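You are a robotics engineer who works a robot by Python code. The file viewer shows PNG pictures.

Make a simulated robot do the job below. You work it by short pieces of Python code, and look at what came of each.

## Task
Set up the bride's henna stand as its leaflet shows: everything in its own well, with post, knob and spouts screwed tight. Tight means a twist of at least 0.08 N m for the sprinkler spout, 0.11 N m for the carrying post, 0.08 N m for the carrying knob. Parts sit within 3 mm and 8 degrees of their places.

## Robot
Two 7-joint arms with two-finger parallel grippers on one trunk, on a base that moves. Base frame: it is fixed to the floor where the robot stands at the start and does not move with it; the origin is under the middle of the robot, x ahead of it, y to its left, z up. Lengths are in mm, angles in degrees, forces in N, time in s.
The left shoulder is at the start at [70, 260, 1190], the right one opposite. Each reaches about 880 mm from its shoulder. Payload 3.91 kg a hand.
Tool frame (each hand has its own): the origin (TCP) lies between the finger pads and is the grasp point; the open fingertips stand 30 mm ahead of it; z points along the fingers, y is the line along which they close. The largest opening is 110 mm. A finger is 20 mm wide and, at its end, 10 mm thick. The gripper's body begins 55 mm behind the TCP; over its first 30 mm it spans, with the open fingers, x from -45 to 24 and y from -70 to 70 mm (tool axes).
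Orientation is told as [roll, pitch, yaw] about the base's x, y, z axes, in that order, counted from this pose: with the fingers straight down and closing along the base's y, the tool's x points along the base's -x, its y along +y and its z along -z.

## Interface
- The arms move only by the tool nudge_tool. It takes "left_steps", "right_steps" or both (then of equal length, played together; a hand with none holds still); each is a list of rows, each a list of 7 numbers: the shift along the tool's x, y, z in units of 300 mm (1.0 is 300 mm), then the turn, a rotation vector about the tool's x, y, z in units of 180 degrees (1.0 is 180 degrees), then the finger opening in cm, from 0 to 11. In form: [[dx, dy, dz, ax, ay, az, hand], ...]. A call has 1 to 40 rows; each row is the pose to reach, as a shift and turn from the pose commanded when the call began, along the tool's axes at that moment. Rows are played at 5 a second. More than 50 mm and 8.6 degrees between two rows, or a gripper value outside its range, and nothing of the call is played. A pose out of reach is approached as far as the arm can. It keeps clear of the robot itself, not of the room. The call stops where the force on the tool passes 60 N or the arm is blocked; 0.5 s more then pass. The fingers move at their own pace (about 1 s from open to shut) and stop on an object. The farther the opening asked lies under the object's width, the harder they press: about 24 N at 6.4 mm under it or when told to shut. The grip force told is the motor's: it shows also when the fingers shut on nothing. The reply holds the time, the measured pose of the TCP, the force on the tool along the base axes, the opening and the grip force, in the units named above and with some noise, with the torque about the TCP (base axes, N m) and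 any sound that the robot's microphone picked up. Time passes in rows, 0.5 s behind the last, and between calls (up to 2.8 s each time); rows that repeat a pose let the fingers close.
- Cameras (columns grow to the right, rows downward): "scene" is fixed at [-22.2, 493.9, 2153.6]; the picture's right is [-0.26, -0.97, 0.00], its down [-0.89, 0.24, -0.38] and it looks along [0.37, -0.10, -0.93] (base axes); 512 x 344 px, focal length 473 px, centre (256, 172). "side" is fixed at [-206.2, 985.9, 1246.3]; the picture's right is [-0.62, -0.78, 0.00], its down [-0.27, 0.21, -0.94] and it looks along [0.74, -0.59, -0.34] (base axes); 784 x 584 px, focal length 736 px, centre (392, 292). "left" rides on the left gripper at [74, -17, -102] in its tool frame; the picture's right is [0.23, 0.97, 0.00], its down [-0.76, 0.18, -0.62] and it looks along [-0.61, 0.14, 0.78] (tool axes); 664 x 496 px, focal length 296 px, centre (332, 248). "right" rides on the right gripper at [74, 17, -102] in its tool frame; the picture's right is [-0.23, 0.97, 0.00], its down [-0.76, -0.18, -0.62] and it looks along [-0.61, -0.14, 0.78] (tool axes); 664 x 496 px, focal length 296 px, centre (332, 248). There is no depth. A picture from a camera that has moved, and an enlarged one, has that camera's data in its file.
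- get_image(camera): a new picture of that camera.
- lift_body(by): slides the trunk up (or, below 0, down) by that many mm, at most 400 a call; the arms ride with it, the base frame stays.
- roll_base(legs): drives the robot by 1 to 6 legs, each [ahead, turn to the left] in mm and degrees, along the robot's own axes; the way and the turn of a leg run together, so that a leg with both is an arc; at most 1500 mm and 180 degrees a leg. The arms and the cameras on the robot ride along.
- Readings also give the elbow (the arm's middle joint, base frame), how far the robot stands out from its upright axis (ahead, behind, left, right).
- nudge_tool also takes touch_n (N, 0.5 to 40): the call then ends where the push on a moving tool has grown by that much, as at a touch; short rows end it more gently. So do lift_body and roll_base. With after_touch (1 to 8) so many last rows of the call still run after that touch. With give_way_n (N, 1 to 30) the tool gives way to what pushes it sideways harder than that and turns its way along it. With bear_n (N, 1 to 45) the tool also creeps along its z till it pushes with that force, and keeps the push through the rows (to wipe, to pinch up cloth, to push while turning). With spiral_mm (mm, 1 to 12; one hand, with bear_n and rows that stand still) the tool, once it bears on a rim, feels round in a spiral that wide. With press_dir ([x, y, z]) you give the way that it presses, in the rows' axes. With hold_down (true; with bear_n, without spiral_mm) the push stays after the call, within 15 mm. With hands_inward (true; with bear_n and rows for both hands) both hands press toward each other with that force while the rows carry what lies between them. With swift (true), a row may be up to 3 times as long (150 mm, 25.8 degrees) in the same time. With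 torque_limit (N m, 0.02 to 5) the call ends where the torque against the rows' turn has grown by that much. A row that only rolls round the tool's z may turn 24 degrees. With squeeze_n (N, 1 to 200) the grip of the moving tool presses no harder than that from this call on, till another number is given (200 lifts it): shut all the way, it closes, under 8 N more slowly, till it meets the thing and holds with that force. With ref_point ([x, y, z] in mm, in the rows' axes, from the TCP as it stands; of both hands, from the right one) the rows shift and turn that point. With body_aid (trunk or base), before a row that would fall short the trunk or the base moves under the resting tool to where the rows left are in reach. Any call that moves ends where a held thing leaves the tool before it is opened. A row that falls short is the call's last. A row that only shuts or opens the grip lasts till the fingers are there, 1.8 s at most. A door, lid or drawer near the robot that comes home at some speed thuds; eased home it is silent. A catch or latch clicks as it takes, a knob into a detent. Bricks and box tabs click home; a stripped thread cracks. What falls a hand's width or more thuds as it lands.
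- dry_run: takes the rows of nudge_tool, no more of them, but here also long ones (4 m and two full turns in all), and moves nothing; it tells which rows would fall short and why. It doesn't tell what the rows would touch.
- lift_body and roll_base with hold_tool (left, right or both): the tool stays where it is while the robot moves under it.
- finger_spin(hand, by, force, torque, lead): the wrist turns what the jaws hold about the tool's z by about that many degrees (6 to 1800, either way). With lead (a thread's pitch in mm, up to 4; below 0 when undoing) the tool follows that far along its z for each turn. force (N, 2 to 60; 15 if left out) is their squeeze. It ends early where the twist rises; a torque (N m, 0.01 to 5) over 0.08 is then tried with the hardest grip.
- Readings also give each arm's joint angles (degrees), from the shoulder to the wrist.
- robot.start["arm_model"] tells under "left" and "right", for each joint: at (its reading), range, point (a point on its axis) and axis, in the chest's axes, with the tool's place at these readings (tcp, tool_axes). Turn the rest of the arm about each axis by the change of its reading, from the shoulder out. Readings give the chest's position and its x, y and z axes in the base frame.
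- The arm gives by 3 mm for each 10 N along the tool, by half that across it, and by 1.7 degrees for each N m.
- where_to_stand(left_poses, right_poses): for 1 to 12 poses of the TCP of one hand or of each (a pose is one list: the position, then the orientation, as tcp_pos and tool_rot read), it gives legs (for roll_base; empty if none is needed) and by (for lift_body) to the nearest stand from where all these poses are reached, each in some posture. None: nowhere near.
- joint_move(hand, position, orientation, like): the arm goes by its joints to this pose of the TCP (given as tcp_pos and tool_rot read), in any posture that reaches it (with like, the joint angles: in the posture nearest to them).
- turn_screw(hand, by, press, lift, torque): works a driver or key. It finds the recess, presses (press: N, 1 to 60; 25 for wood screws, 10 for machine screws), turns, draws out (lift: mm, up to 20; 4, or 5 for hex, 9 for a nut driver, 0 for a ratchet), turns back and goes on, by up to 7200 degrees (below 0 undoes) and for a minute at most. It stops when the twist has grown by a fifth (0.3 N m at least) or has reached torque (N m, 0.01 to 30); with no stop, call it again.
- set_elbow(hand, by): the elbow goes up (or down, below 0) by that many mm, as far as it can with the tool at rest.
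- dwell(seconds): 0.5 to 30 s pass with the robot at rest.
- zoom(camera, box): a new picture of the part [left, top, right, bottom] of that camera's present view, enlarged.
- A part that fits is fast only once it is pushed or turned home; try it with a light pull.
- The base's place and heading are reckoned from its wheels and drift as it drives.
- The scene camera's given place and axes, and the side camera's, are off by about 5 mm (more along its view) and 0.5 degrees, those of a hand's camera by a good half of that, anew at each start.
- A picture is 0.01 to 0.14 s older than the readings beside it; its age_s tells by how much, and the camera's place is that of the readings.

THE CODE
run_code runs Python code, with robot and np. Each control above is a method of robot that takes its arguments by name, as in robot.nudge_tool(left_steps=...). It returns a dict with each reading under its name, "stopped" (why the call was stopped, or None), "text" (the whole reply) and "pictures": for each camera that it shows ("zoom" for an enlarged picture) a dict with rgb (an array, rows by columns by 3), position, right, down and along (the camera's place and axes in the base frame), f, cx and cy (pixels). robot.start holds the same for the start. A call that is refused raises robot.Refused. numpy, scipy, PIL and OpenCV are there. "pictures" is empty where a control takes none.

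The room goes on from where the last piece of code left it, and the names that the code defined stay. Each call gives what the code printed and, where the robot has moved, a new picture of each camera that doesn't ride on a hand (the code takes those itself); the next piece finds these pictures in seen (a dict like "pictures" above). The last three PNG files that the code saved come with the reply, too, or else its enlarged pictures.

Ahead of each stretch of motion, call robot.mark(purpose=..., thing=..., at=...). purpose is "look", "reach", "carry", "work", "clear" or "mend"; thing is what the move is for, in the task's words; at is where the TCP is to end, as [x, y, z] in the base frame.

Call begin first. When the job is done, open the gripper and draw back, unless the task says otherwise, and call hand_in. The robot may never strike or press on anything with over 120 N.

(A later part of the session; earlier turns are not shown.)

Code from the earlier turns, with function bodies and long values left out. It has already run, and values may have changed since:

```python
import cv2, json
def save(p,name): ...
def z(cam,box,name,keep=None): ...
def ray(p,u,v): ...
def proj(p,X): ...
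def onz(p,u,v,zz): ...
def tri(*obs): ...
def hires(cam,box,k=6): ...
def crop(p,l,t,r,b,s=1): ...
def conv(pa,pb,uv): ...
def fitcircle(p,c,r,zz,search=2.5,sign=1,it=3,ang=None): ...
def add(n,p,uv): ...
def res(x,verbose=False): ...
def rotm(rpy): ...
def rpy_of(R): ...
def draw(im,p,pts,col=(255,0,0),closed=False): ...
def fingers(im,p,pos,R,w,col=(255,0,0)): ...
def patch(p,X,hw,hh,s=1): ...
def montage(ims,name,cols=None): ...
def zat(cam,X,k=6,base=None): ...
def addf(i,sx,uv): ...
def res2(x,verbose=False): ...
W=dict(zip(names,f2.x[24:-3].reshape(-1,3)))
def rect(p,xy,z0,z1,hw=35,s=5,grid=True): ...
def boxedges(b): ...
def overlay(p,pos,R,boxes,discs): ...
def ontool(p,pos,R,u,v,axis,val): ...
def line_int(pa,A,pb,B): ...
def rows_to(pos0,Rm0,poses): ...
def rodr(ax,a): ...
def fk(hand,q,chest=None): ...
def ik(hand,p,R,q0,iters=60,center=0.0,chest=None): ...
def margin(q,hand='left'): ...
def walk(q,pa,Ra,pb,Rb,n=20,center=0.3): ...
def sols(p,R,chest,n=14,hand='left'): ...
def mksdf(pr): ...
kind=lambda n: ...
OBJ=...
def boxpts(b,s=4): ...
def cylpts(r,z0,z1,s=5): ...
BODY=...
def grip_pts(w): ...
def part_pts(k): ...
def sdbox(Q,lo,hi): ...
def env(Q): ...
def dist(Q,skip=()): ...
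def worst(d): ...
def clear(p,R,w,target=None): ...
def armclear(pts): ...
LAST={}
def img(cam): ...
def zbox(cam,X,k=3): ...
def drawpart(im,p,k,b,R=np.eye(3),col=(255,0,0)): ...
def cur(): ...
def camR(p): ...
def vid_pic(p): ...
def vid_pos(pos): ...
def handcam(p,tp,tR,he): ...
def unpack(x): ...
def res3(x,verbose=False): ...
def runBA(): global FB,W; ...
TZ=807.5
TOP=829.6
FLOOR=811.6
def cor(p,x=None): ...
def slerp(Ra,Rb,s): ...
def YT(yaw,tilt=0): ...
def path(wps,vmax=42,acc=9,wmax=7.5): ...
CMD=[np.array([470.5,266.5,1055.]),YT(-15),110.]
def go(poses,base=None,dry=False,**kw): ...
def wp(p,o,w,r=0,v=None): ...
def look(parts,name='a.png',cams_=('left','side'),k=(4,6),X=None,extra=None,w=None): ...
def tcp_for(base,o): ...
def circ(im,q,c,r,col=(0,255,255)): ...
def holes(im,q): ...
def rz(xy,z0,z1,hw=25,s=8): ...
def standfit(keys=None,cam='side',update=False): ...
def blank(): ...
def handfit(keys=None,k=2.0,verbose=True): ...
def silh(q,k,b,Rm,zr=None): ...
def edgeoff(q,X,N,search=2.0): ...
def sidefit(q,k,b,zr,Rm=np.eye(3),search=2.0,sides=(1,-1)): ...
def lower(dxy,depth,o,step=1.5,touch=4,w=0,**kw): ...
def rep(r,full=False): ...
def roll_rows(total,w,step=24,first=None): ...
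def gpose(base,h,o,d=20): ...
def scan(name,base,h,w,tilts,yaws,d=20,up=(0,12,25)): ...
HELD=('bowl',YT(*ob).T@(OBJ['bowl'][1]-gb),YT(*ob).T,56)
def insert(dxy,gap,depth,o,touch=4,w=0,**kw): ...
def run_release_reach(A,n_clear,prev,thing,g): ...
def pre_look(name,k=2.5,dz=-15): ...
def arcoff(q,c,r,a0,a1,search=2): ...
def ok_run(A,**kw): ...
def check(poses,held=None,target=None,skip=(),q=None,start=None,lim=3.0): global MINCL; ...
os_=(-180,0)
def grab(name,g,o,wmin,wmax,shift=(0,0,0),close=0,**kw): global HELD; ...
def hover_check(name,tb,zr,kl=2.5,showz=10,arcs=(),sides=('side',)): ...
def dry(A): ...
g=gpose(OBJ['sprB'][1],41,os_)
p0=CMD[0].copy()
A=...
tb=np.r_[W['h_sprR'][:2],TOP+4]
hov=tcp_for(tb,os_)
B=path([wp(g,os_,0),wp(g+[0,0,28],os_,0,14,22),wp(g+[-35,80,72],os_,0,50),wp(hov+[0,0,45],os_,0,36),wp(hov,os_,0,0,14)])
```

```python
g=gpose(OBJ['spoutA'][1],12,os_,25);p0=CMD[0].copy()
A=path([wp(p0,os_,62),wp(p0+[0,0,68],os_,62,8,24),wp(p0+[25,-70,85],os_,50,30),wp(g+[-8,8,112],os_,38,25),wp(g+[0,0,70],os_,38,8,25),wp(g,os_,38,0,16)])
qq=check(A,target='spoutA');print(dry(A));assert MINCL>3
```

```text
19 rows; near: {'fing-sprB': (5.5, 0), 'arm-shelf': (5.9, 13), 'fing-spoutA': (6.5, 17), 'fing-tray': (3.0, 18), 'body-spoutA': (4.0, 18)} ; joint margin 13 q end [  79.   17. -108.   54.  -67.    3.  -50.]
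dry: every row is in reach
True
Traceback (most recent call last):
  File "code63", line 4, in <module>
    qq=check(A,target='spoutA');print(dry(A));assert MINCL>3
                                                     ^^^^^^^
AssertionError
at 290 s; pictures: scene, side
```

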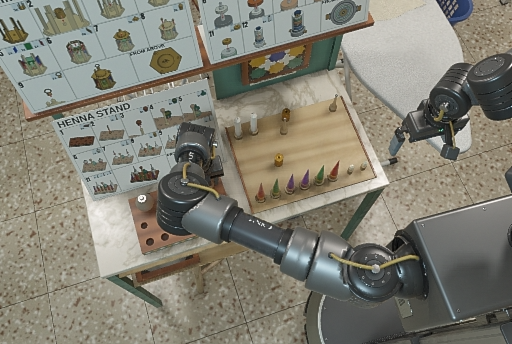

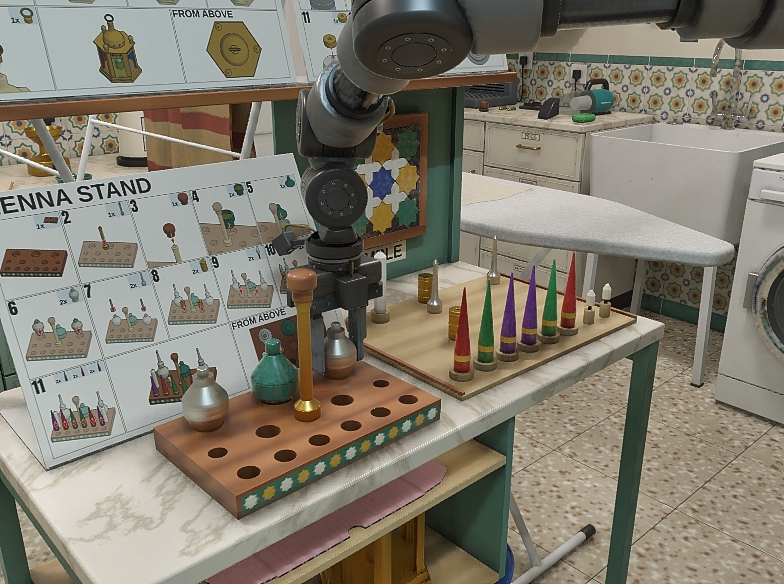

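```python
qa=cor(zat('scene',[690,100,1160],5));qb=cor(zat('side',[690,100,1160],6));qc=cor(zat('side',[670,560,1160],6));qd=cor(zat('scene',[670,480,1160],5))
ims=[]
for q in(qa,qd,qb,qc):
    im=q['rgb'].copy()
    for zz in(1161,1143):draw(im,q,[[702-0.041*(y+15),y,zz] for y in(-15,900)])
    ims.append(im)
q_=np.array(LAST['left_joint angles']);pp,RR,pts,axs=fk('left',q_,np.array([.4,.2,LAST['chest position'][2]]));print(pts.round(0),axs.round(2),pp-cur()[0])
def cyl(im,q,c,ax,r,a,b,col):
    u=np.cross(ax,[0.1,0.2,1]);u/=np.linalg.norm(u);v=np.cross(ax,u)
    for s in(a,b):draw(im,q,[c+ax*s+r*(u*np.cos(t)+v*np.sin(t)) for t in np.linspace(0,6.283,40)],col)
montage([cv2.resize(i,(512,int(512*i.shape[0]/i.shape[1])),interpolation=cv2.INTER_AREA) for i in ims],'a.png',2)
ims=[]
for cam,k in(('scene',4.5),('side',2.5)):
    q=cor(zat(cam,pts[4]-[0,0,30],k));im=q['rgb'].copy();cyl(im,q,pts[4],axs[4],40,-48,48,(255,0,0));cyl(im,q,pts[5],axs[5],38,-45,45,(0,255,0));ims.append(im)
montage(ims,'b.png')
```

```text
[[  70.  188. 1285.]
 [  70.  260. 1285.]
 [ 133.  354. 1284.]
 [ 302.  560. 1264.]
 [ 494.  506. 1141.]
 [ 497.  511. 1064.]
 [ 497.  511. 1009.]] [[ 0.   -1.   -0.  ]
 [ 0.02 -0.    1.  ]
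 [-0.56 -0.83  0.01]
 [-0.46  0.29 -0.84]
 [-0.45 -0.89 -0.07]
 [-0.89  0.45  0.  ]
 [-0.   -0.    1.  ]] [ 0.43276096 -1.74152787  0.00366001]
at 290 s; pictures: a.png, b.png
```

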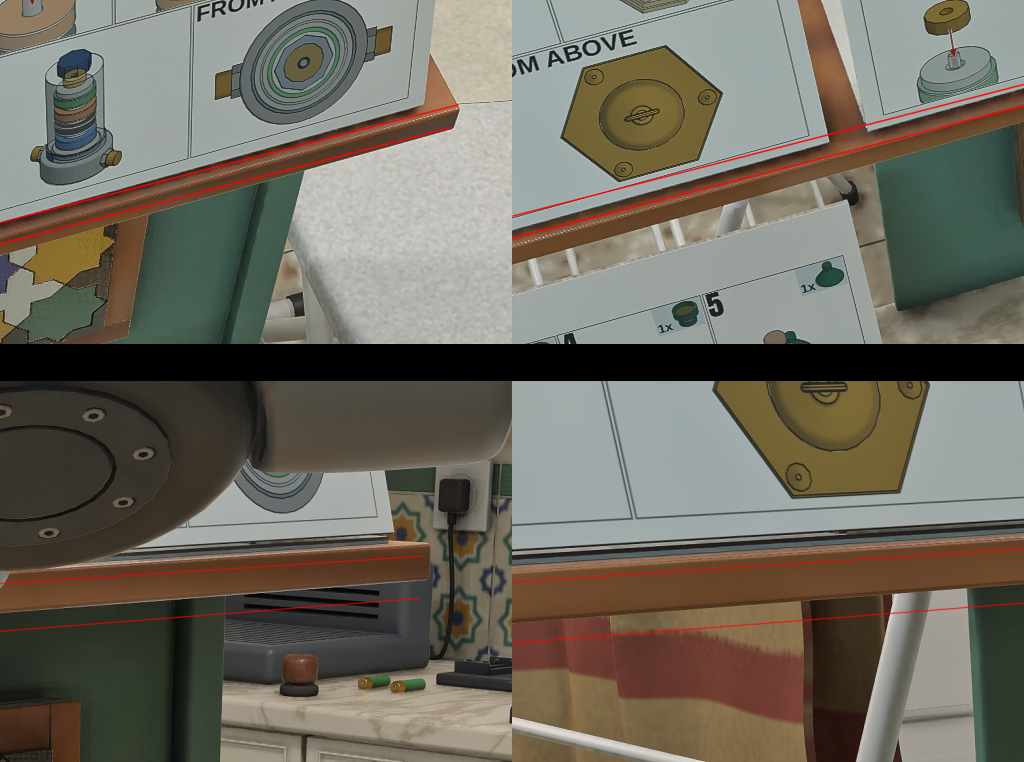

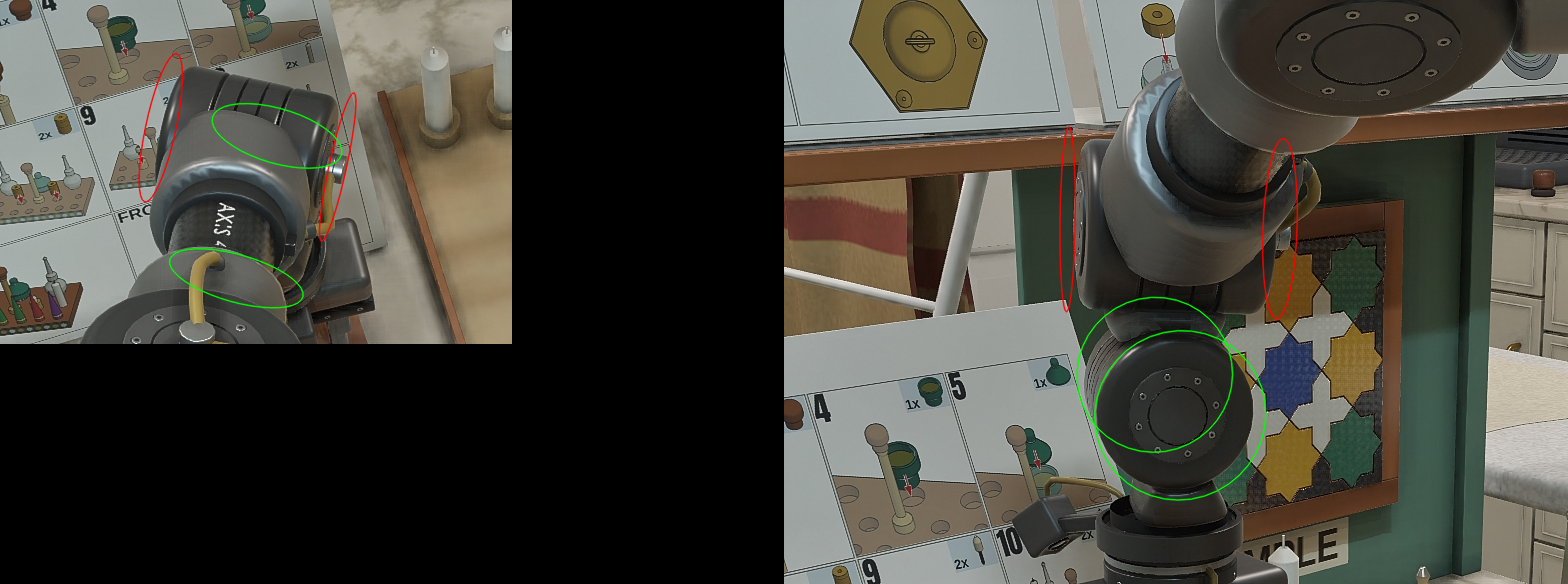

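```python
_env0=env
def env(Q):
    d=_env0(Q);T_=np.stack([Q[:,0]+Q[:,1]*0.057,Q[:,1],Q[:,2]],1);d['shelf']=sdbox(T_,[696,-30,1148],[900,1000,1500])
    xe=np.stack([Q[:,0]+Q[:,1]*0.041,Q[:,1],Q[:,2]],1)
    d['tray']=np.minimum(sdbox(xe,[398,-15,799],[700,403,TZ]),np.minimum(sdbox(xe,[398,395,799],[700,404,TZ+4]),sdbox(xe,[398,-15,799],[700,-4,TZ+4])));return d
def cylcloud(c,ax,r,hl):
    u=np.cross(ax,[0.11,0.23,0.97]);u/=np.linalg.norm(u);v=np.cross(ax,u);t=np.linspace(0,6.283,20,endpoint=False)
    ring=r*(np.outer(np.cos(t),u)+np.outer(np.sin(t),v));return np.concatenate([c+ax*s+ring for s in np.linspace(-hl,hl,6)])
def armcloud(q,ch):
    _,_,pts,axs=fk('left',q,ch);f=pts[4]-pts[3];u=pts[3]-pts[1]
    return np.r_[cylcloud(pts[4],axs[4],39,45),cylcloud(pts[5],axs[5],36,42),cylcloud((pts[3]+pts[4])/2,f/np.linalg.norm(f),42,np.linalg.norm(f)/2),cylcloud(pts[3],axs[3],55,62),cylcloud((pts[1]+pts[3])/2,u/np.linalg.norm(u),55,np.linalg.norm(u)/2)]
def check(poses,held=None,target=None,skip=(),q=None,start=None):
    q=np.array(LAST['left_joint angles']) if q is None else q;ch=np.array([0.4,0.2,LAST['chest position'][2]])
    best={};mm=99;hp=None;sk=set(skip)|{target}
    if held:hp=part_pts(OBJ[held[0]][0])@held[2].T+held[1];sk.add(held[0])
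    prev=start;hs_={held[0]} if held else set()
    for i,(p,R,w) in enumerate(poses):
        sub=[(p,R,w)] if prev is None else [(prev[0]*(1-s)+p*s,slerp(prev[1],R,s),prev[2]*(1-s)+w*s) for s in(1/3,2/3,1)]
        q,e,pts=ik('left',p,R,q,25,0.05,ch);mm=min(mm,margin(q))
        items=[('arm',dist(armcloud(q,ch),hs_),30)]
        for pp,RR,ww in sub:
            if held:ww=held[3]
            items+=[('body',dist(BODY@RR.T+pp,hs_),12),('fing',dist(grip_pts(ww)@RR.T+pp,hs_),12)]
            if held:items.append(('held',dist(hp@RR.T+pp,sk|{'table'}),12))
        for a,d,lim in items:
            for k,v in d.items():
                if v<best.get((a,k),(lim,))[0]:best[(a,k)]=(round(float(v),1),i)
        prev=(p,R,w)
        if e>1:best[('ik',i)]=(-round(e,1),i)
    print(len(poses),'rows; near:',{a+'-'+str(k):v for (a,k),v in best.items()},'; joint margin',round(mm),'q end',q.round(0))
    global MINCL;MINCL=min([v[0] for v in best.values()]+[99])
    return q
A=path([wp(p0,os_,62),wp(p0+[0,0,68],os_,62,8,24),wp(p0+[20,-70,80],os_,50,30),wp(g+[-50,20,62],os_,38,30),wp(g+[-38,0,36],os_,38,14,25),wp(g+[0,0,20],os_,38,12,20),wp(g,os_,38,0,12)])
qq=check(A,target='spoutA');assert MINCL>3
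robot.mark(purpose='clear',thing='sprinkler',at=p0.round(1).tolist());go([(p0,YT(*os_),62)])
robot.mark(purpose='reach',thing='sprinkler spout',at=g.round(1).tolist());go(A)
o=pre_look('spoutA',2.5,dz=-5)
```

```text
17 rows; near: {'fing-sprB': (5.5, 0), 'arm-shelf': (12.1, 14), 'fing-spoutA': (6.5, 15), 'body-spoutA': (4.0, 16), 'fing-tray': (7.0, 16)} ; joint margin 12 q end [  79.   17. -110.   55.  -65.    4.  -49.]
t 290.5 pos [495.6, 511.0, 873.3] rot [-0.1, 0.0, -180.0] F [0.2, -0.5, -0.5] M [-0.01, -0.01, -0.04] w 62.6 gf 0.2 q [88.8, 56.2, -121.8, 81.9, -57.4, 3.5, -62.9] chest 1284.9 | stopped: 
err [-0.2 -1.2 -0.3]
t 294.4 pos [621.7, 233.9, 843.5] rot [0.1, 0.2, 179.7] F [0.1, -0.2, 0.5] M [0.03, 0.01, 0.02] w 38.1 gf 0.0 q [82.0, 16.1, -117.3, 57.5, -60.5, 8.5, -44.6] chest 1283.8 | stopped: 
err [ 1.  -1.7 -1. ]
at 294 s; pictures: scene, side, a.png
```

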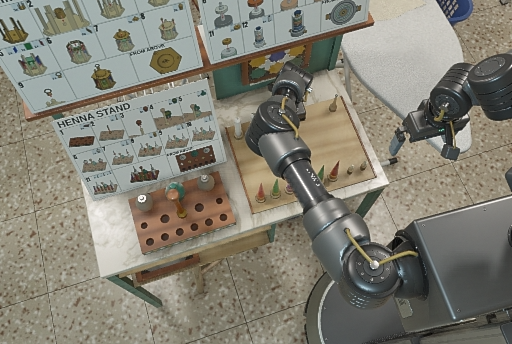

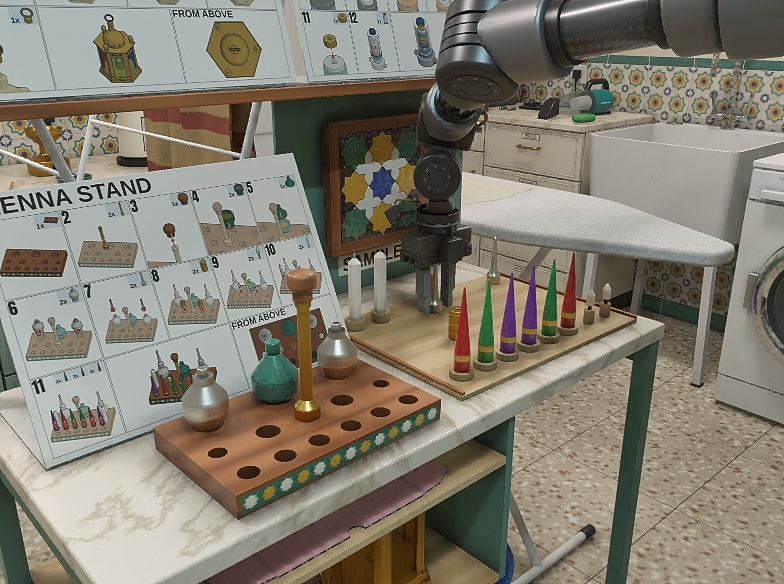

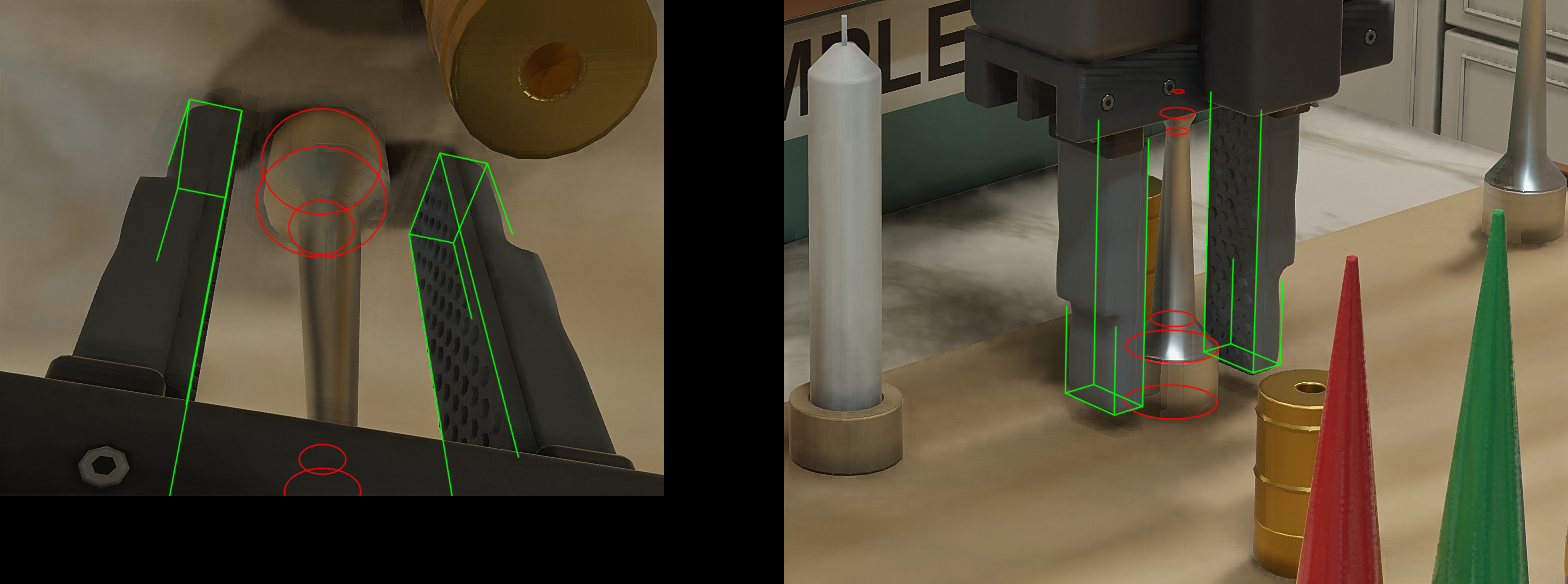

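```python
def relfit(k,b,circles,zr,kz=5,show=True,zc=10,search=2.0,Rm=np.eye(3),tp=None):
    """fit the part's x,y in the hand picture; returns offset (base axes) from b"""
    q=zat('left',b+[0,0,zc],kz)
    if tp is not None:q['tp']=tp
    q=cor(q);d=q['position']-b;az=np.arctan2(d[1],d[0]);X=[];N=[]
    for r,zz,half in circles:
        for t in az+np.radians(np.linspace(-half,half,40)):
            n=np.array([np.cos(t),np.sin(t),0]);X.append(b+n*r+Rm@[0,0,zz]);N.append(n)
    for a in (silh(q,k,b,Rm,zr) if zr else []):X.append(a[0]);N.append(a[1])
    X=np.array(X);N=np.array(N);s,G=edgeoff(q,X,N,search+1);G=G/(G.max(1,keepdims=True)+0.02)
    best=(-1,)
    for dx in np.arange(-search,search+.01,.1):
        for dy in np.arange(-search,search+.01,.1):
            o=N[:,0]*dx+N[:,1]*dy;j=np.clip(np.round((o-s[0])/(s[1]-s[0])).astype(int),0,len(s)-1);v=G[np.arange(len(G)),j].mean()
            if v>best[0]:best=(v,dx,dy)
    off=np.array([best[1],best[2],0.]);im=q['rgb'].copy();im=cv2.convertScaleAbs(im,alpha=1.4)
    for x in proj(q,X+off)[::2]:cv2.circle(im,(int(x[0]),int(x[1])),1,(255,0,0),-1)
    print('fit',off[:2].round(2),'score',round(best[0],2));return off,im
b=OBJ['spoutA'][1]
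off,im=relfit('spout',b,[(12.5,0,70),(12.5,16,80)],[(28,50)])
print('part minus TCP',(b+off-cur()[0]).round(2));montage([im],'a.png')
```

```text
fit [ 0.7 -1.3] score 0.55
part minus TCP [ -0.25   0.37 -36.  ]
at 294 s; pictures: a.png
```

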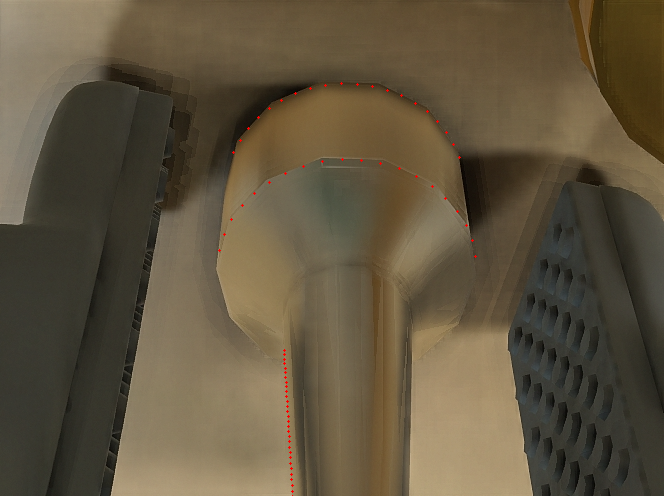

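```python
ims=[]
for nm in('sprA','sprB'):
    b=OBJ[nm][1];qs=cor(zat('side',b+[0,0,60],6));qc=cor(zat('scene',b+[0,0,60],6))
    print(nm,'side',{a:(float(v[0]),v[1],v[2].tolist()) for a,v in sidefit(qs,'spr',b,[(35,47),(71,77)]).items()})
    q=patch(qc,b+[0,0,75],60,60,3);im=q['rgb'].copy()
    for r,zz in((11,78),(5,86.5),(25,41)):circ(im,q,b+[0,0,zz],r,(255,0,0))
    ims.append(im);ims.append(rect(qs,b,865,905,18,9))
montage(ims,'a.png')
```

```text
sprA side {1: (-0.5, 7.2, [-0.41, -0.91, 0.0]), -1: (0.5, 8.1, [0.36, 0.93, 0.0])}
sprB side {1: (0.2, 8.9, [-0.58, -0.81, 0.0]), -1: (-0.4, 2.0, [0.54, 0.84, 0.0])}
at 294 s; pictures: a.png
```

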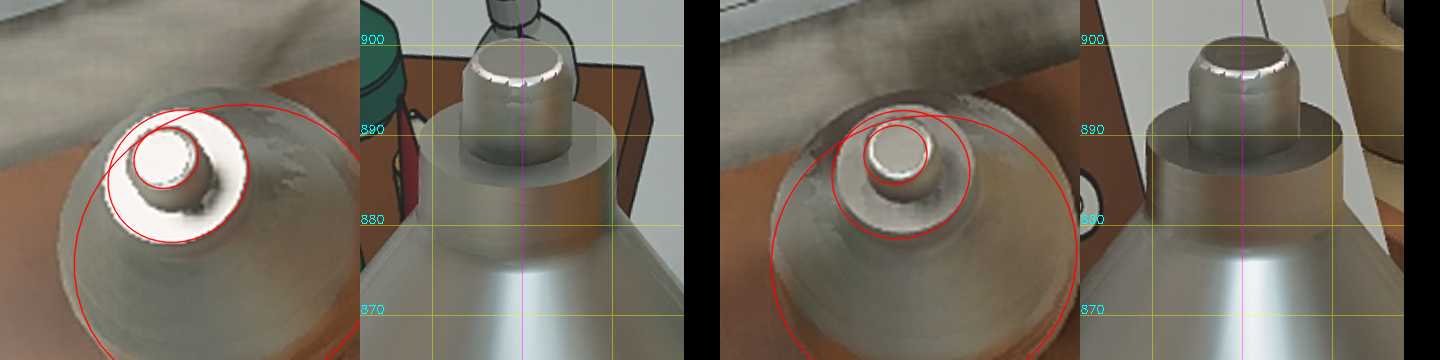

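```python
OBJ['sprA'][1][:2]+=[0.3,0.45];OBJ['sprB'][1][:2]+=[0.5,-0.6]
oe=(0,0);tb=OBJ['sprA'][1]+[0,0,86.7+4]
HELD=('spoutA',YT(*os_).T@(OBJ['spoutA'][1]-g),YT(*os_).T,25);hov=tcp_for(tb,oe)
B=path([wp(g,os_,0),wp(g+[0,0,16],os_,0,10,14),wp(g+[-50,10,45],(-176,0),0,25,30),wp(g+[-100,130,122],(-125,0),0,50),wp(hov+[18,-75,30],(-15,0),0,30),wp(hov+[0,0,24],oe,0,18,28),wp(hov,oe,0,0,12)])
check(B,held=HELD,skip=('tray',),start=(g,YT(*os_),0));assert MINCL>3
grab('spoutA',g,os_,21,27,shift=(-0.4,0.3,0))
robot.mark(purpose='carry',thing='sprinkler spout',at=(hov-[0,0,10]).round(1).tolist());go(B)
tp,ql,qs=hover_check('spoutA',tb,[(1,15)],showz=0,kl=3,arcs=[(12.5,0),(12.5,16)])
```

```text
31 rows; near: {'arm-shelf': (15.8, 0), 'fing-tray': (9.1, 0), 'held-sprA': (3.5, 30)} ; joint margin 10 q end [  88.   60. -113.   43.  -72.   17.   76.]
t 295.2 pos [621.0, 235.0, 844.2] rot [0.2, 0.2, 179.7] F [-1.6, -0.7, -0.4] M [-0.02, -0.01, 0.03] w 23.9 gf 23.9 q [82.0, 16.2, -117.3, 57.8, -60.5, 8.4, -44.5] chest 1283.8 | stopped: 
err [ 0.7 -0.9 -0.3]
t 302.0 pos [482.9, 698.8, 938.4] rot [-0.1, -0.1, -0.1] F [0.2, -0.4, -0.7] M [-0.02, 0.01, -0.02] w 23.9 gf 24.0 q [87.4, 59.4, -113.1, 42.2, -71.3, 17.8, 75.9] chest 1284.8 | stopped: 
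err [ 0.7  2.3 -0.9]
true tcp [482.25 697.34 937.94] vs cmd [ 0.05  0.82 -1.36] ['candL', 'kohlL']
part base by hand minus target [ 0.12  0.76 -1.36]
hand {1: (-1.3, 40.0, [0.09, -1.0, 0.0]), -1: (-0.1, 2.5, [-0.4, 0.92, -0.0])}
side {1: (0.8, 3.7, [-0.4, -0.92, 0.0]), -1: (-2.0, 6.5, [0.37, 0.93, -0.0])}
near arc 12.5 0 toward az -166 [0.0, 7.400000095367432]
near arc 12.5 16 toward az -166 [0.1, 7.900000095367432]
at 302 s; pictures: scene, side, a.png
```

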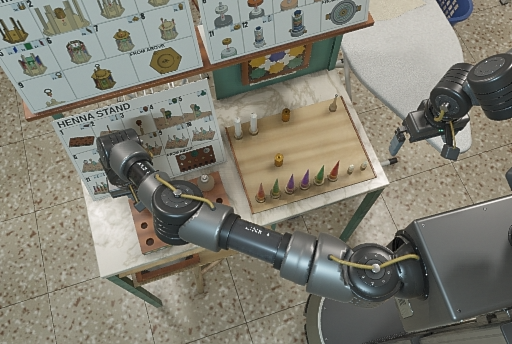

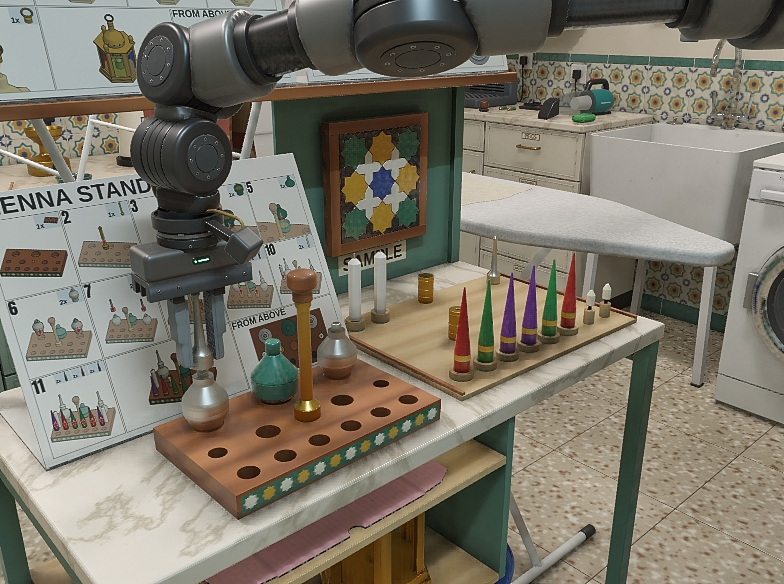

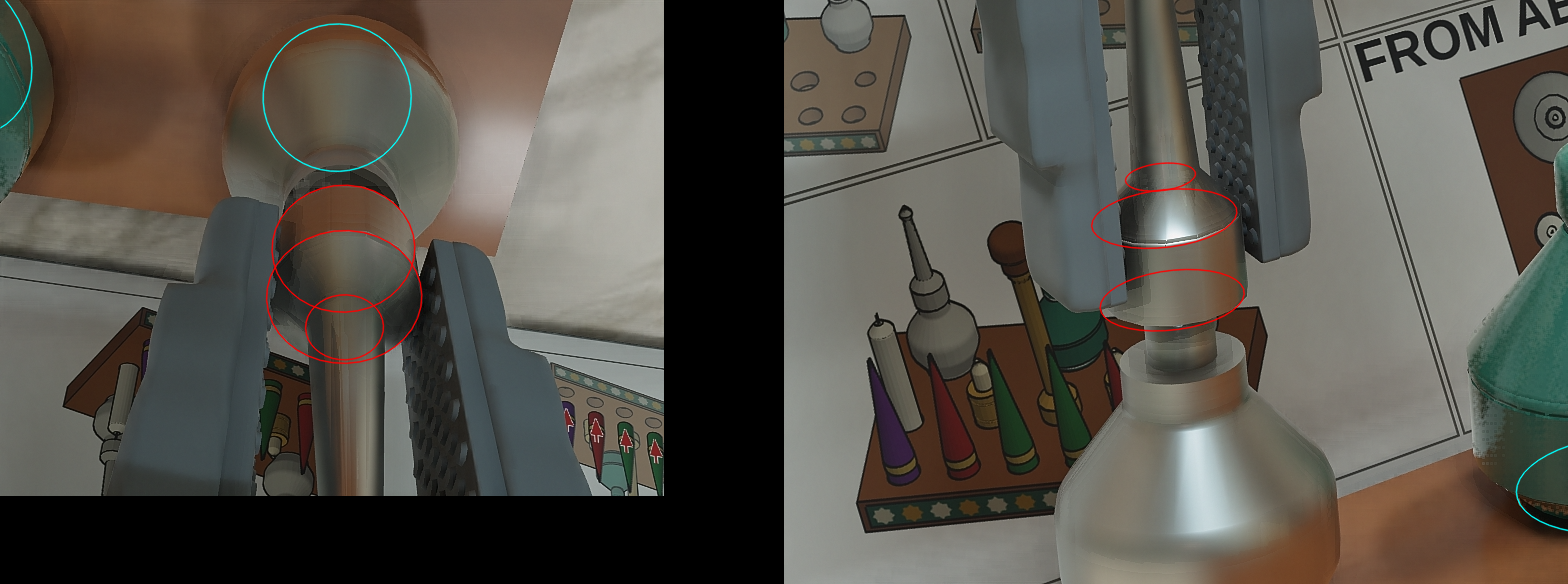

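```python
def spout_vs(nm,tp):
    hb=tp+cur()[1]@HELD[1];b=OBJ[nm][1]
    o1,i1=relfit('spr',b,[(11,78,45)],[(36,47)],kz=3,zc=70,tp=tp)
    o2,i2=relfit('spout',hb,[(12.5,0,60),(12.5,16,60)],[(28,50)],kz=4,tp=tp)
    d=(hb+o2-b-o1);print('spout minus stud',d[:2].round(2))
    montage([i1,i2,rect(cor(zat('side',b+[0,0,90],6)),b,875,935,20,8)],'a.png');return d
d=spout_vs('sprA',tp)
```

```text
fit [0.1 0.3] score 0.7
fit [-0.1  0.3] score 0.66
spout minus stud [-0.08  0.76]
at 302 s; pictures: a.png
```

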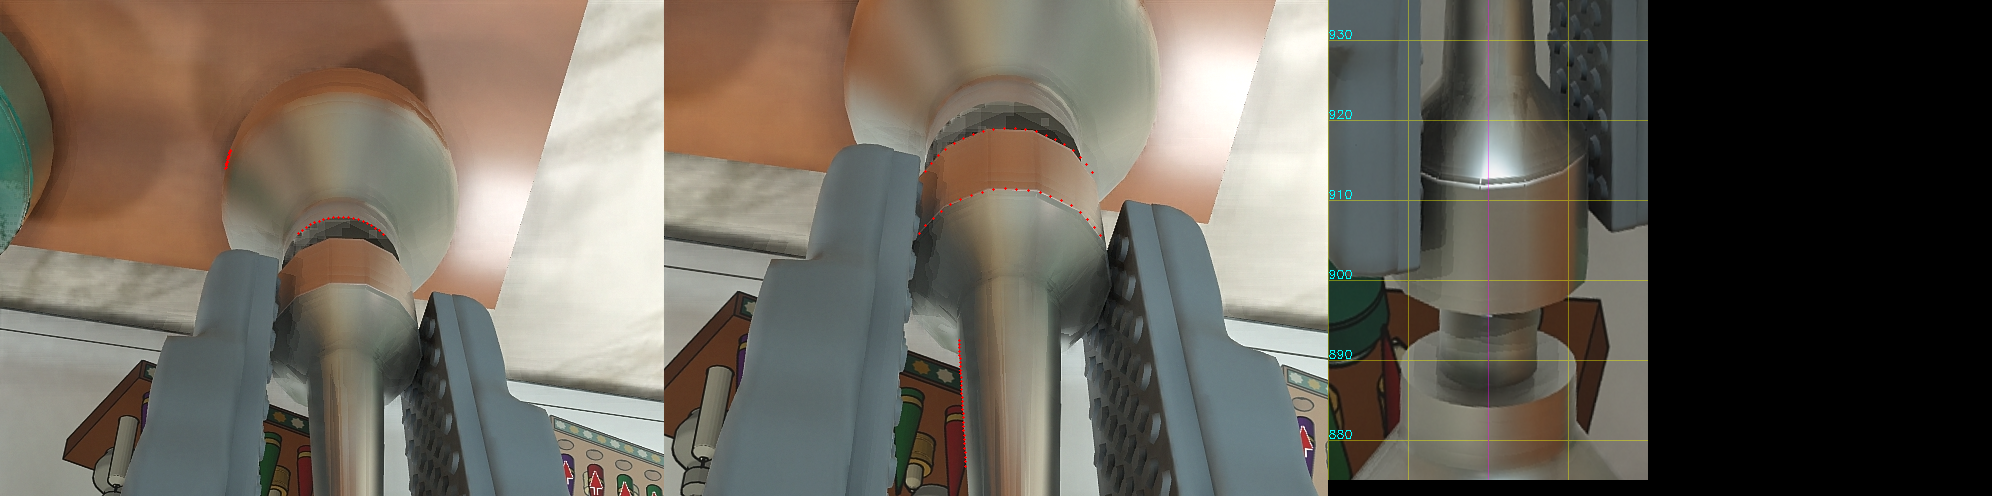

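```python
r=lower((0.05,-0.35),13,oe)
print('base z est',cur()[0][2]-37)
b=OBJ['sprA'][1]
montage([rect(cor(zat('side',b+[0,0,90],6)),b,865,935,30,8)],'a.png')
```

```text
t 304.4 pos [482.8, 696.4, 928.9] rot [-0.1, -0.1, -0.2] F [0.4, -0.2, 0.5] M [-0.01, 0.01, 0.03] w 23.9 gf 24.3 q [86.1, 58.9, -112.8, 41.5, -70.3, 18.0, 76.0] chest 1284.7 | stopped: stopped in row 9 (left hand): the force on the tool changed by as much as was asked; the commanded pose now li
base z est 891.9
at 304 s; pictures: scene, side, a.png
```

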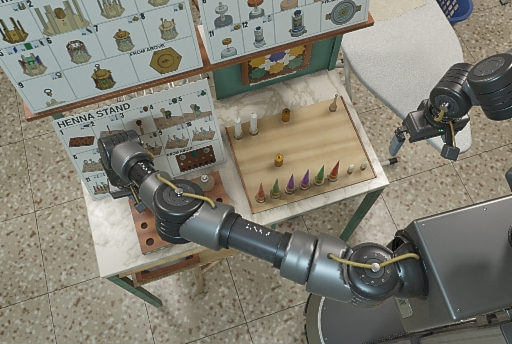

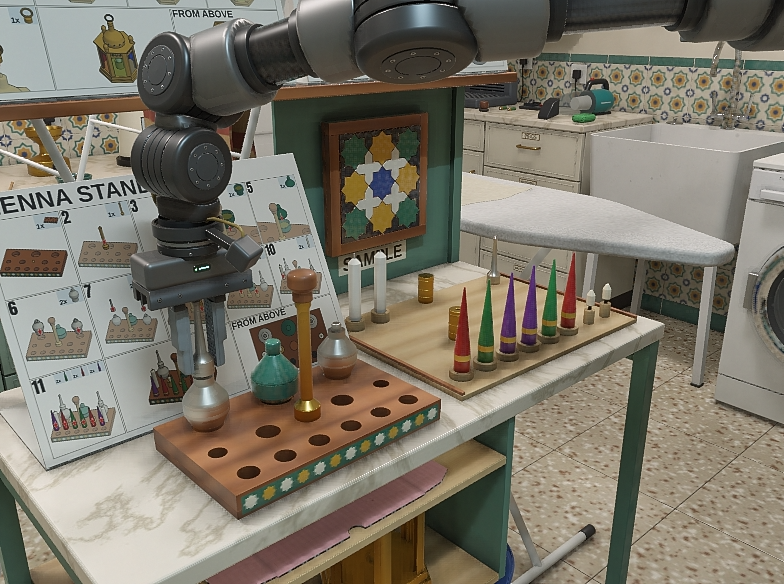

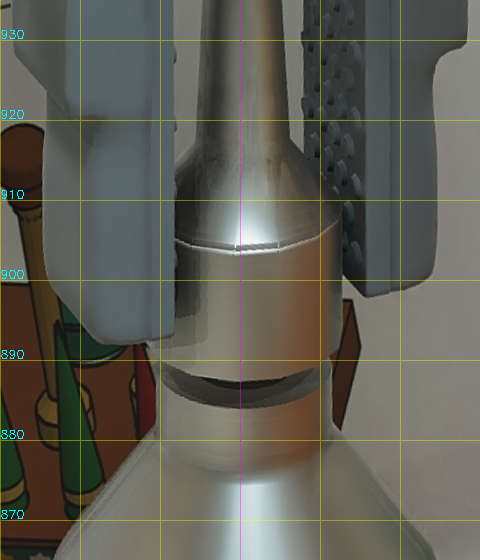

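```python
def gapshot(nm):
    b=OBJ[nm][1];return rect(cor(zat('side',b+[0,0,80],6)),b,872,917,20,11)
robot.mark(purpose='work',thing='sprinkler spout',at=[482.2,696.5,926.5])
g0=gapshot('sprA')
r=rep(robot.nudge_tool(left_steps=roll_rows(200,0,step=22.5),bear_n=10,torque_limit=0.11))
montage([g0,gapshot('sprA')],'a.png')
```

```text
t 306.7 pos [481.9, 695.5, 929.1] rot [0.0, 0.1, 160.2] F [-1.4, -0.1, 8.0] M [-0.11, 0.02, 0.01] w 23.9 gf 24.3 q [99.6, 56.7, -148.0, 53.2, -48.9, 32.0, -103.9] chest 1285.1 | stopped:
at 307 s; pictures: scene, side, a.png
```

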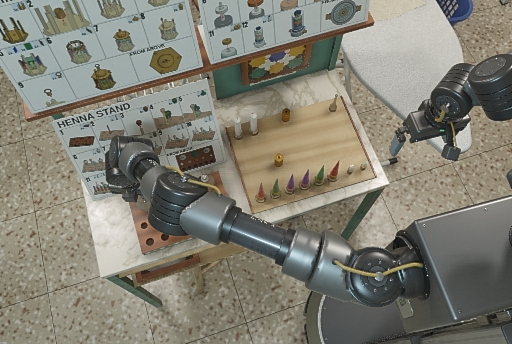

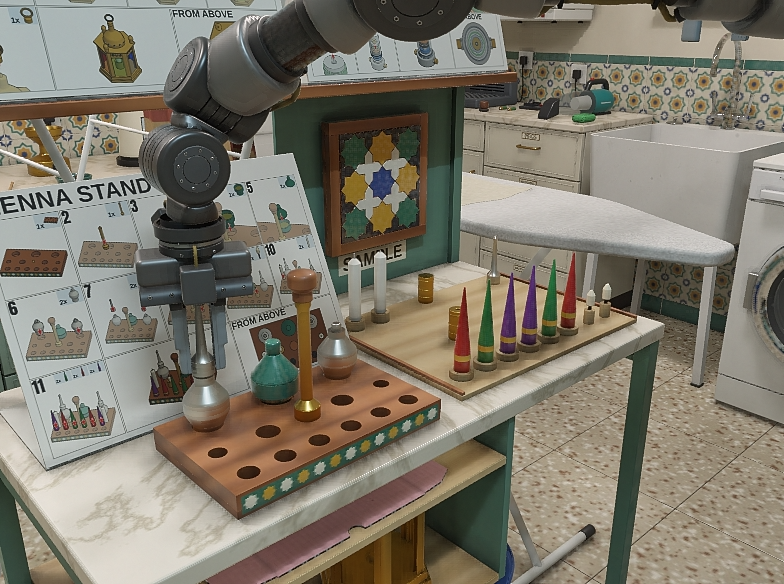

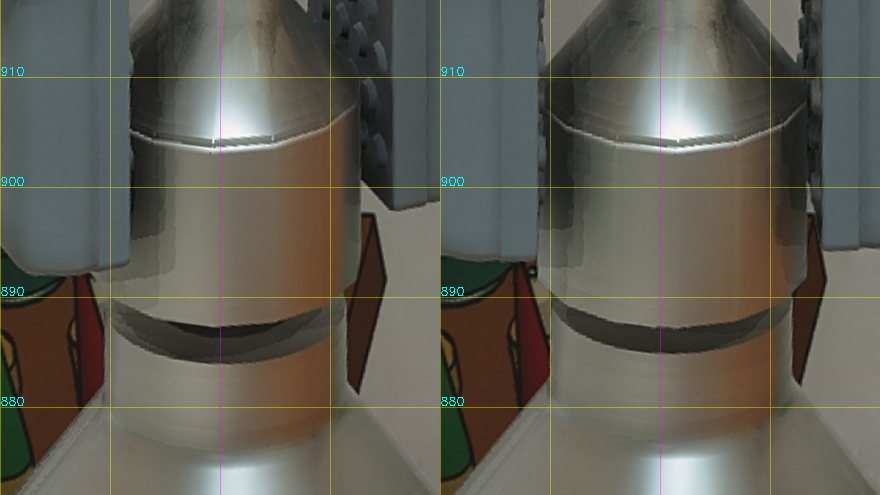

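```python
def back_rows(total,w,dz=0,step=24):
    rows=[[0,0,dz/300,0,0,0,w/10]]
    for r_ in roll_rows(total,w,step):r_[2]=dz/300;rows.append(r_)
    return rows
r=rep(robot.nudge_tool(left_steps=back_rows(-216,36,-1.0)))
CMD[0],CMD[1]=cur();tp=handfit()
b=OBJ['sprA'][1]
o1,i1=relfit('spr',b,[(11,78,45)],[(36,47)],kz=3,zc=70,tp=tp)
montage([i1,gapshot('sprA')],'a.png')
```

```text
t 310.2 pos [482.6, 695.4, 925.8] rot [0.1, 0.0, 16.2] F [-0.3, 0.7, 3.5] M [-0.01, -0.01, -0.02] w 36.1 gf 0.1 q [79.7, 58.5, -96.8, 36.1, -76.2, 9.2, 85.3] chest 1286.1 | stopped: 
true tcp [481.14 697.04 926.14] vs cmd [-1.46  1.64  0.34] ['candL', 'kohlL']
fit [-0.9  0.6] score 0.69
at 310 s; pictures: scene, side, a.png
```

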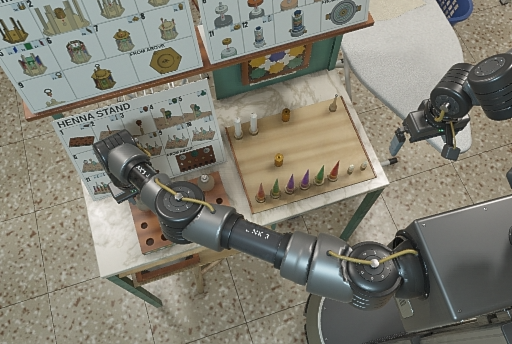

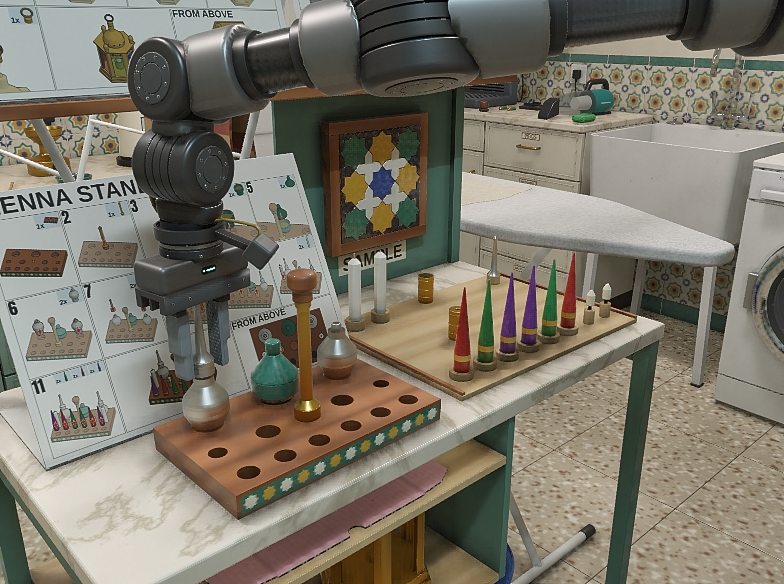

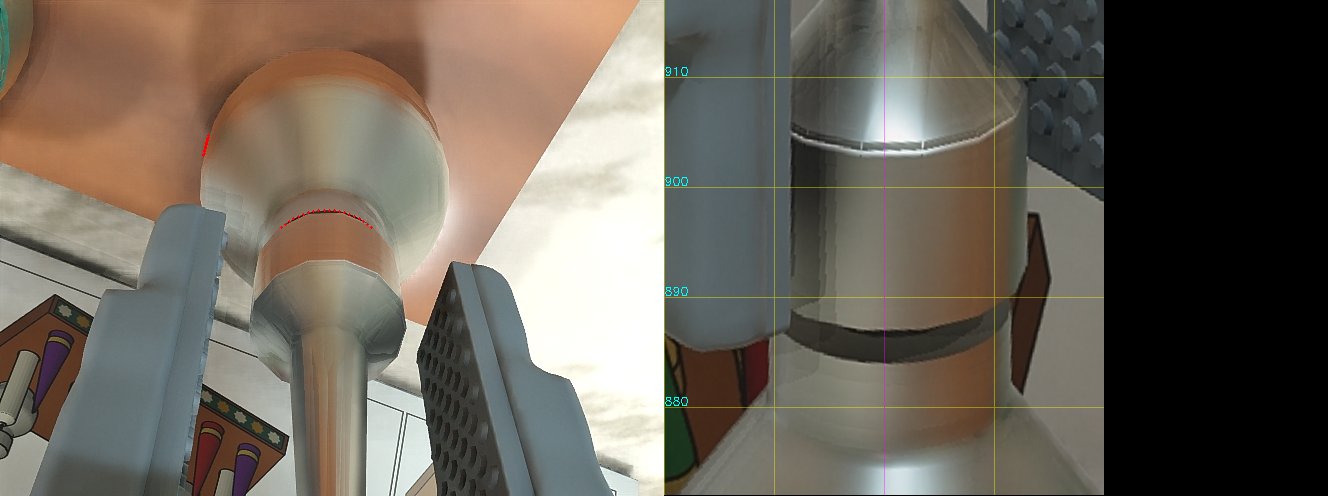

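```python
def stroke_rows(fwd,back,press,lead=0.5,w=36,step=24,pre=None):
    pre=np.zeros(3) if pre is None else np.array(pre,float)
    def row(dz,a,ww):
        a=(a+180)%360-180;return [pre[0]/300,pre[1]/300,(pre[2]+dz)/300,0,0,a/180,ww/10]
    rows=[]
    if np.any(pre):rows.append(row(0,0,w))
    rows+=[row(0,0,0),row(press,0,0)]
    n=int(np.ceil(fwd/step));rows+=[row(press,fwd*(i+1)/n,0) for i in range(n)]
    rows+=[row(lead,fwd,0),row(lead,fwd,w)]
    n=int(np.ceil(back/24));rows+=[row(lead,fwd-back*(i+1)/n,w) for i in range(n)]
    return rows
pre=cur()[1].T@np.array([0.5,-0.7,4.3])
r=rep(robot.nudge_tool(left_steps=stroke_rows(216,216,4.0,pre=pre),torque_limit=0.15))
montage([gapshot('sprA')],'a.png')
```

```text
t 315.8 pos [483.3, 694.8, 928.8] rot [0.1, 0.1, 16.1] F [0.4, -0.9, -0.5] M [0.0, 0.03, 0.0] w 35.6 gf 0.0 q [82.6, 58.8, -102.9, 38.6, -74.8, 12.3, 88.0] chest 1282.1 | stopped:
at 316 s; pictures: scene, side, a.png
```

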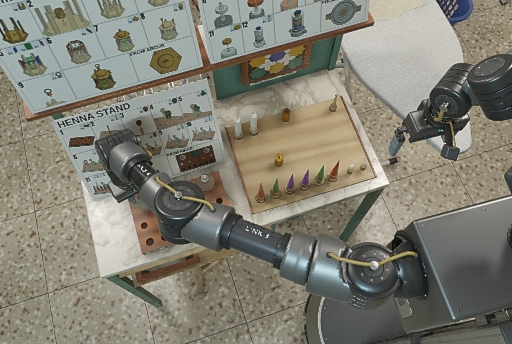

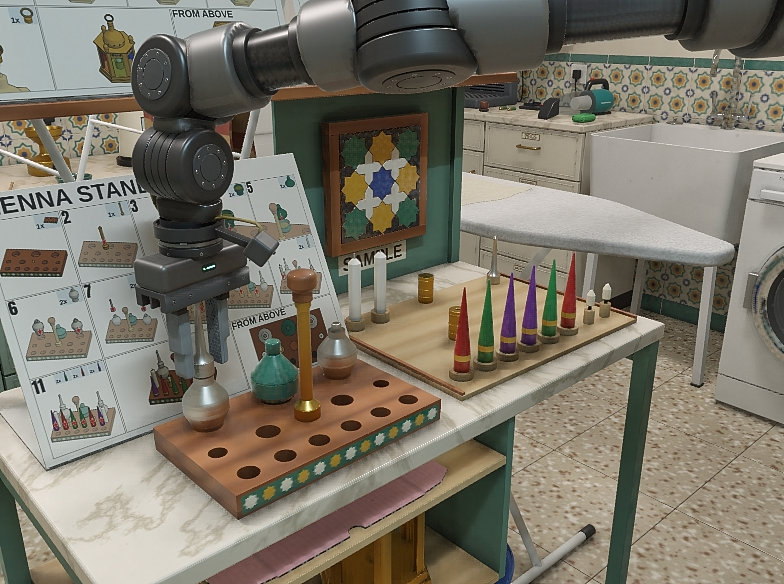

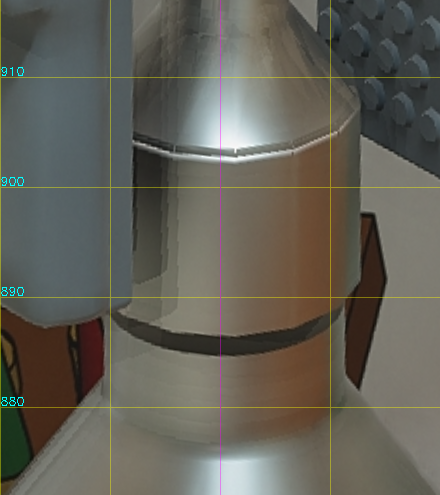

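```python
CMD[0],CMD[1]=cur();tp=handfit()
ims=[]
e=np.r_[W['h_sprL'][:2]-tp[:2],0];print(e.round(2))
pre=cur()[1].T@(e*0.8) if np.linalg.norm(e)>0.7 else None
for i in range(2):
    r=rep(robot.nudge_tool(left_steps=stroke_rows(216,216,4.0,lead=0.9,pre=pre),torque_limit=0.12));pre=None
    ims.append(gapshot('sprA'))
    if r['stopped']:break
montage(ims,'a.png')
```

```text
true tcp [482.61 695.77 928.37] vs cmd [-0.69  0.97 -0.43] ['candL', 'kohlL']
[-0.71  0.3   0.  ]
t 321.5 pos [481.5, 696.4, 928.3] rot [0.1, -0.1, 16.1] F [0.0, -0.3, 0.1] M [-0.01, -0.01, 0.02] w 36.1 gf 0.0 q [81.7, 59.1, -100.8, 38.4, -75.1, 11.1, 87.3] chest 1283.5 | stopped: 
t 326.8 pos [482.9, 696.8, 925.4] rot [0.2, 0.0, 16.0] F [0.9, -0.1, -0.9] M [-0.02, 0.0, 0.02] w 36.1 gf 0.1 q [80.2, 58.4, -97.7, 36.3, -76.1, 9.6, 85.5] chest 1285.9 | stopped:
at 327 s; pictures: scene, side, a.png
```

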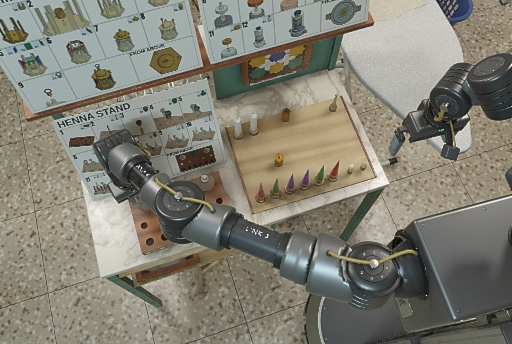

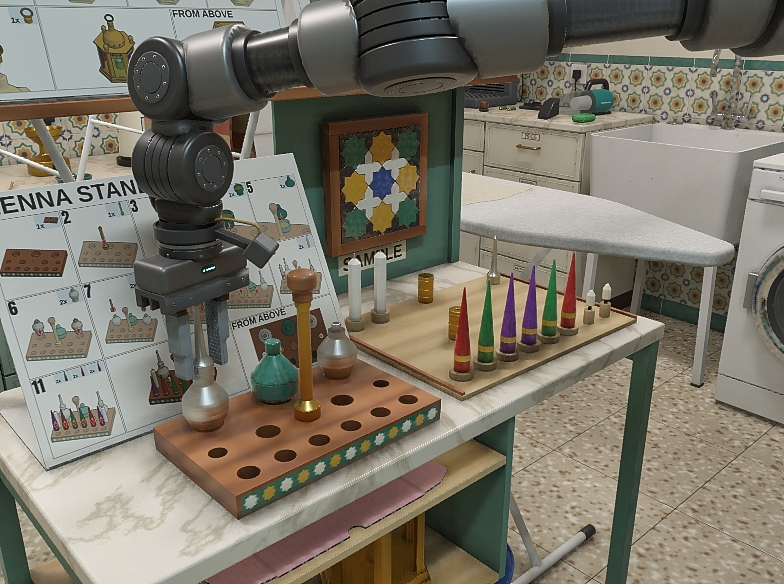

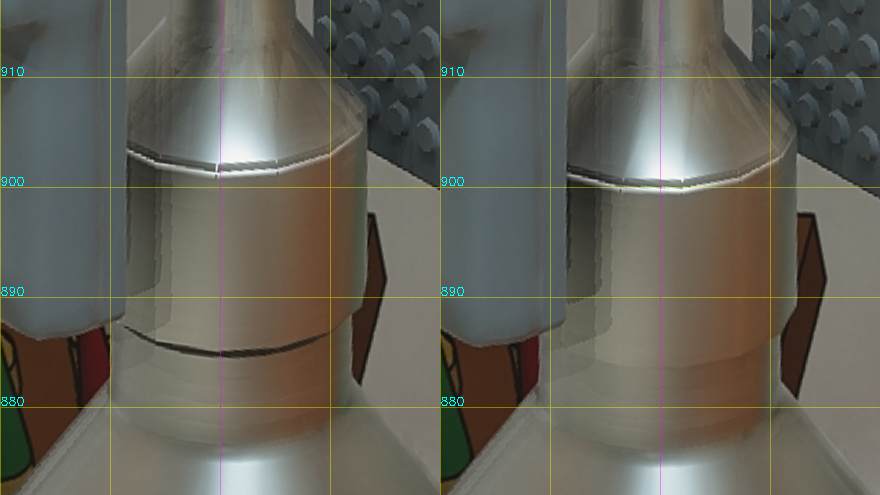

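```python
r=rep(robot.nudge_tool(left_steps=[[0,0,0,0,0,0,0]]))
rows=[[0,0,0,0,0,0,0]]*3+roll_rows(120,0,step=5)
r=rep(robot.nudge_tool(left_steps=rows,bear_n=22,torque_limit=0.13));print(r['stopped'])
montage([gapshot('sprA')],'a.png')
```

```text
t 328.1 pos [482.2, 696.0, 926.9] rot [0.3, 0.0, 16.0] F [-0.5, 1.9, 4.5] M [0.1, -0.03, -0.03] w 23.4 gf 24.1 q [80.2, 58.5, -97.6, 36.7, -76.2, 9.3, 85.6] chest 1285.9 | stopped: 
t 331.0 pos [483.2, 697.1, 923.2] rot [-0.3, -0.2, -6.5] F [-1.4, -2.4, 4.8] M [-0.17, 0.09, -0.08] w 23.1 gf 23.3 q [81.1, 58.0, -102.2, 36.5, -74.1, 13.1, 64.3] chest 1285.5 | stopped: stopped in row 9 (left hand): the torque grew by the amount asked; the commanded pose is now the measured one
stopped in row 9 (left hand): the torque grew by the amount asked; the commanded pose is now the measured one
at 331 s; pictures: scene, side, a.png
```

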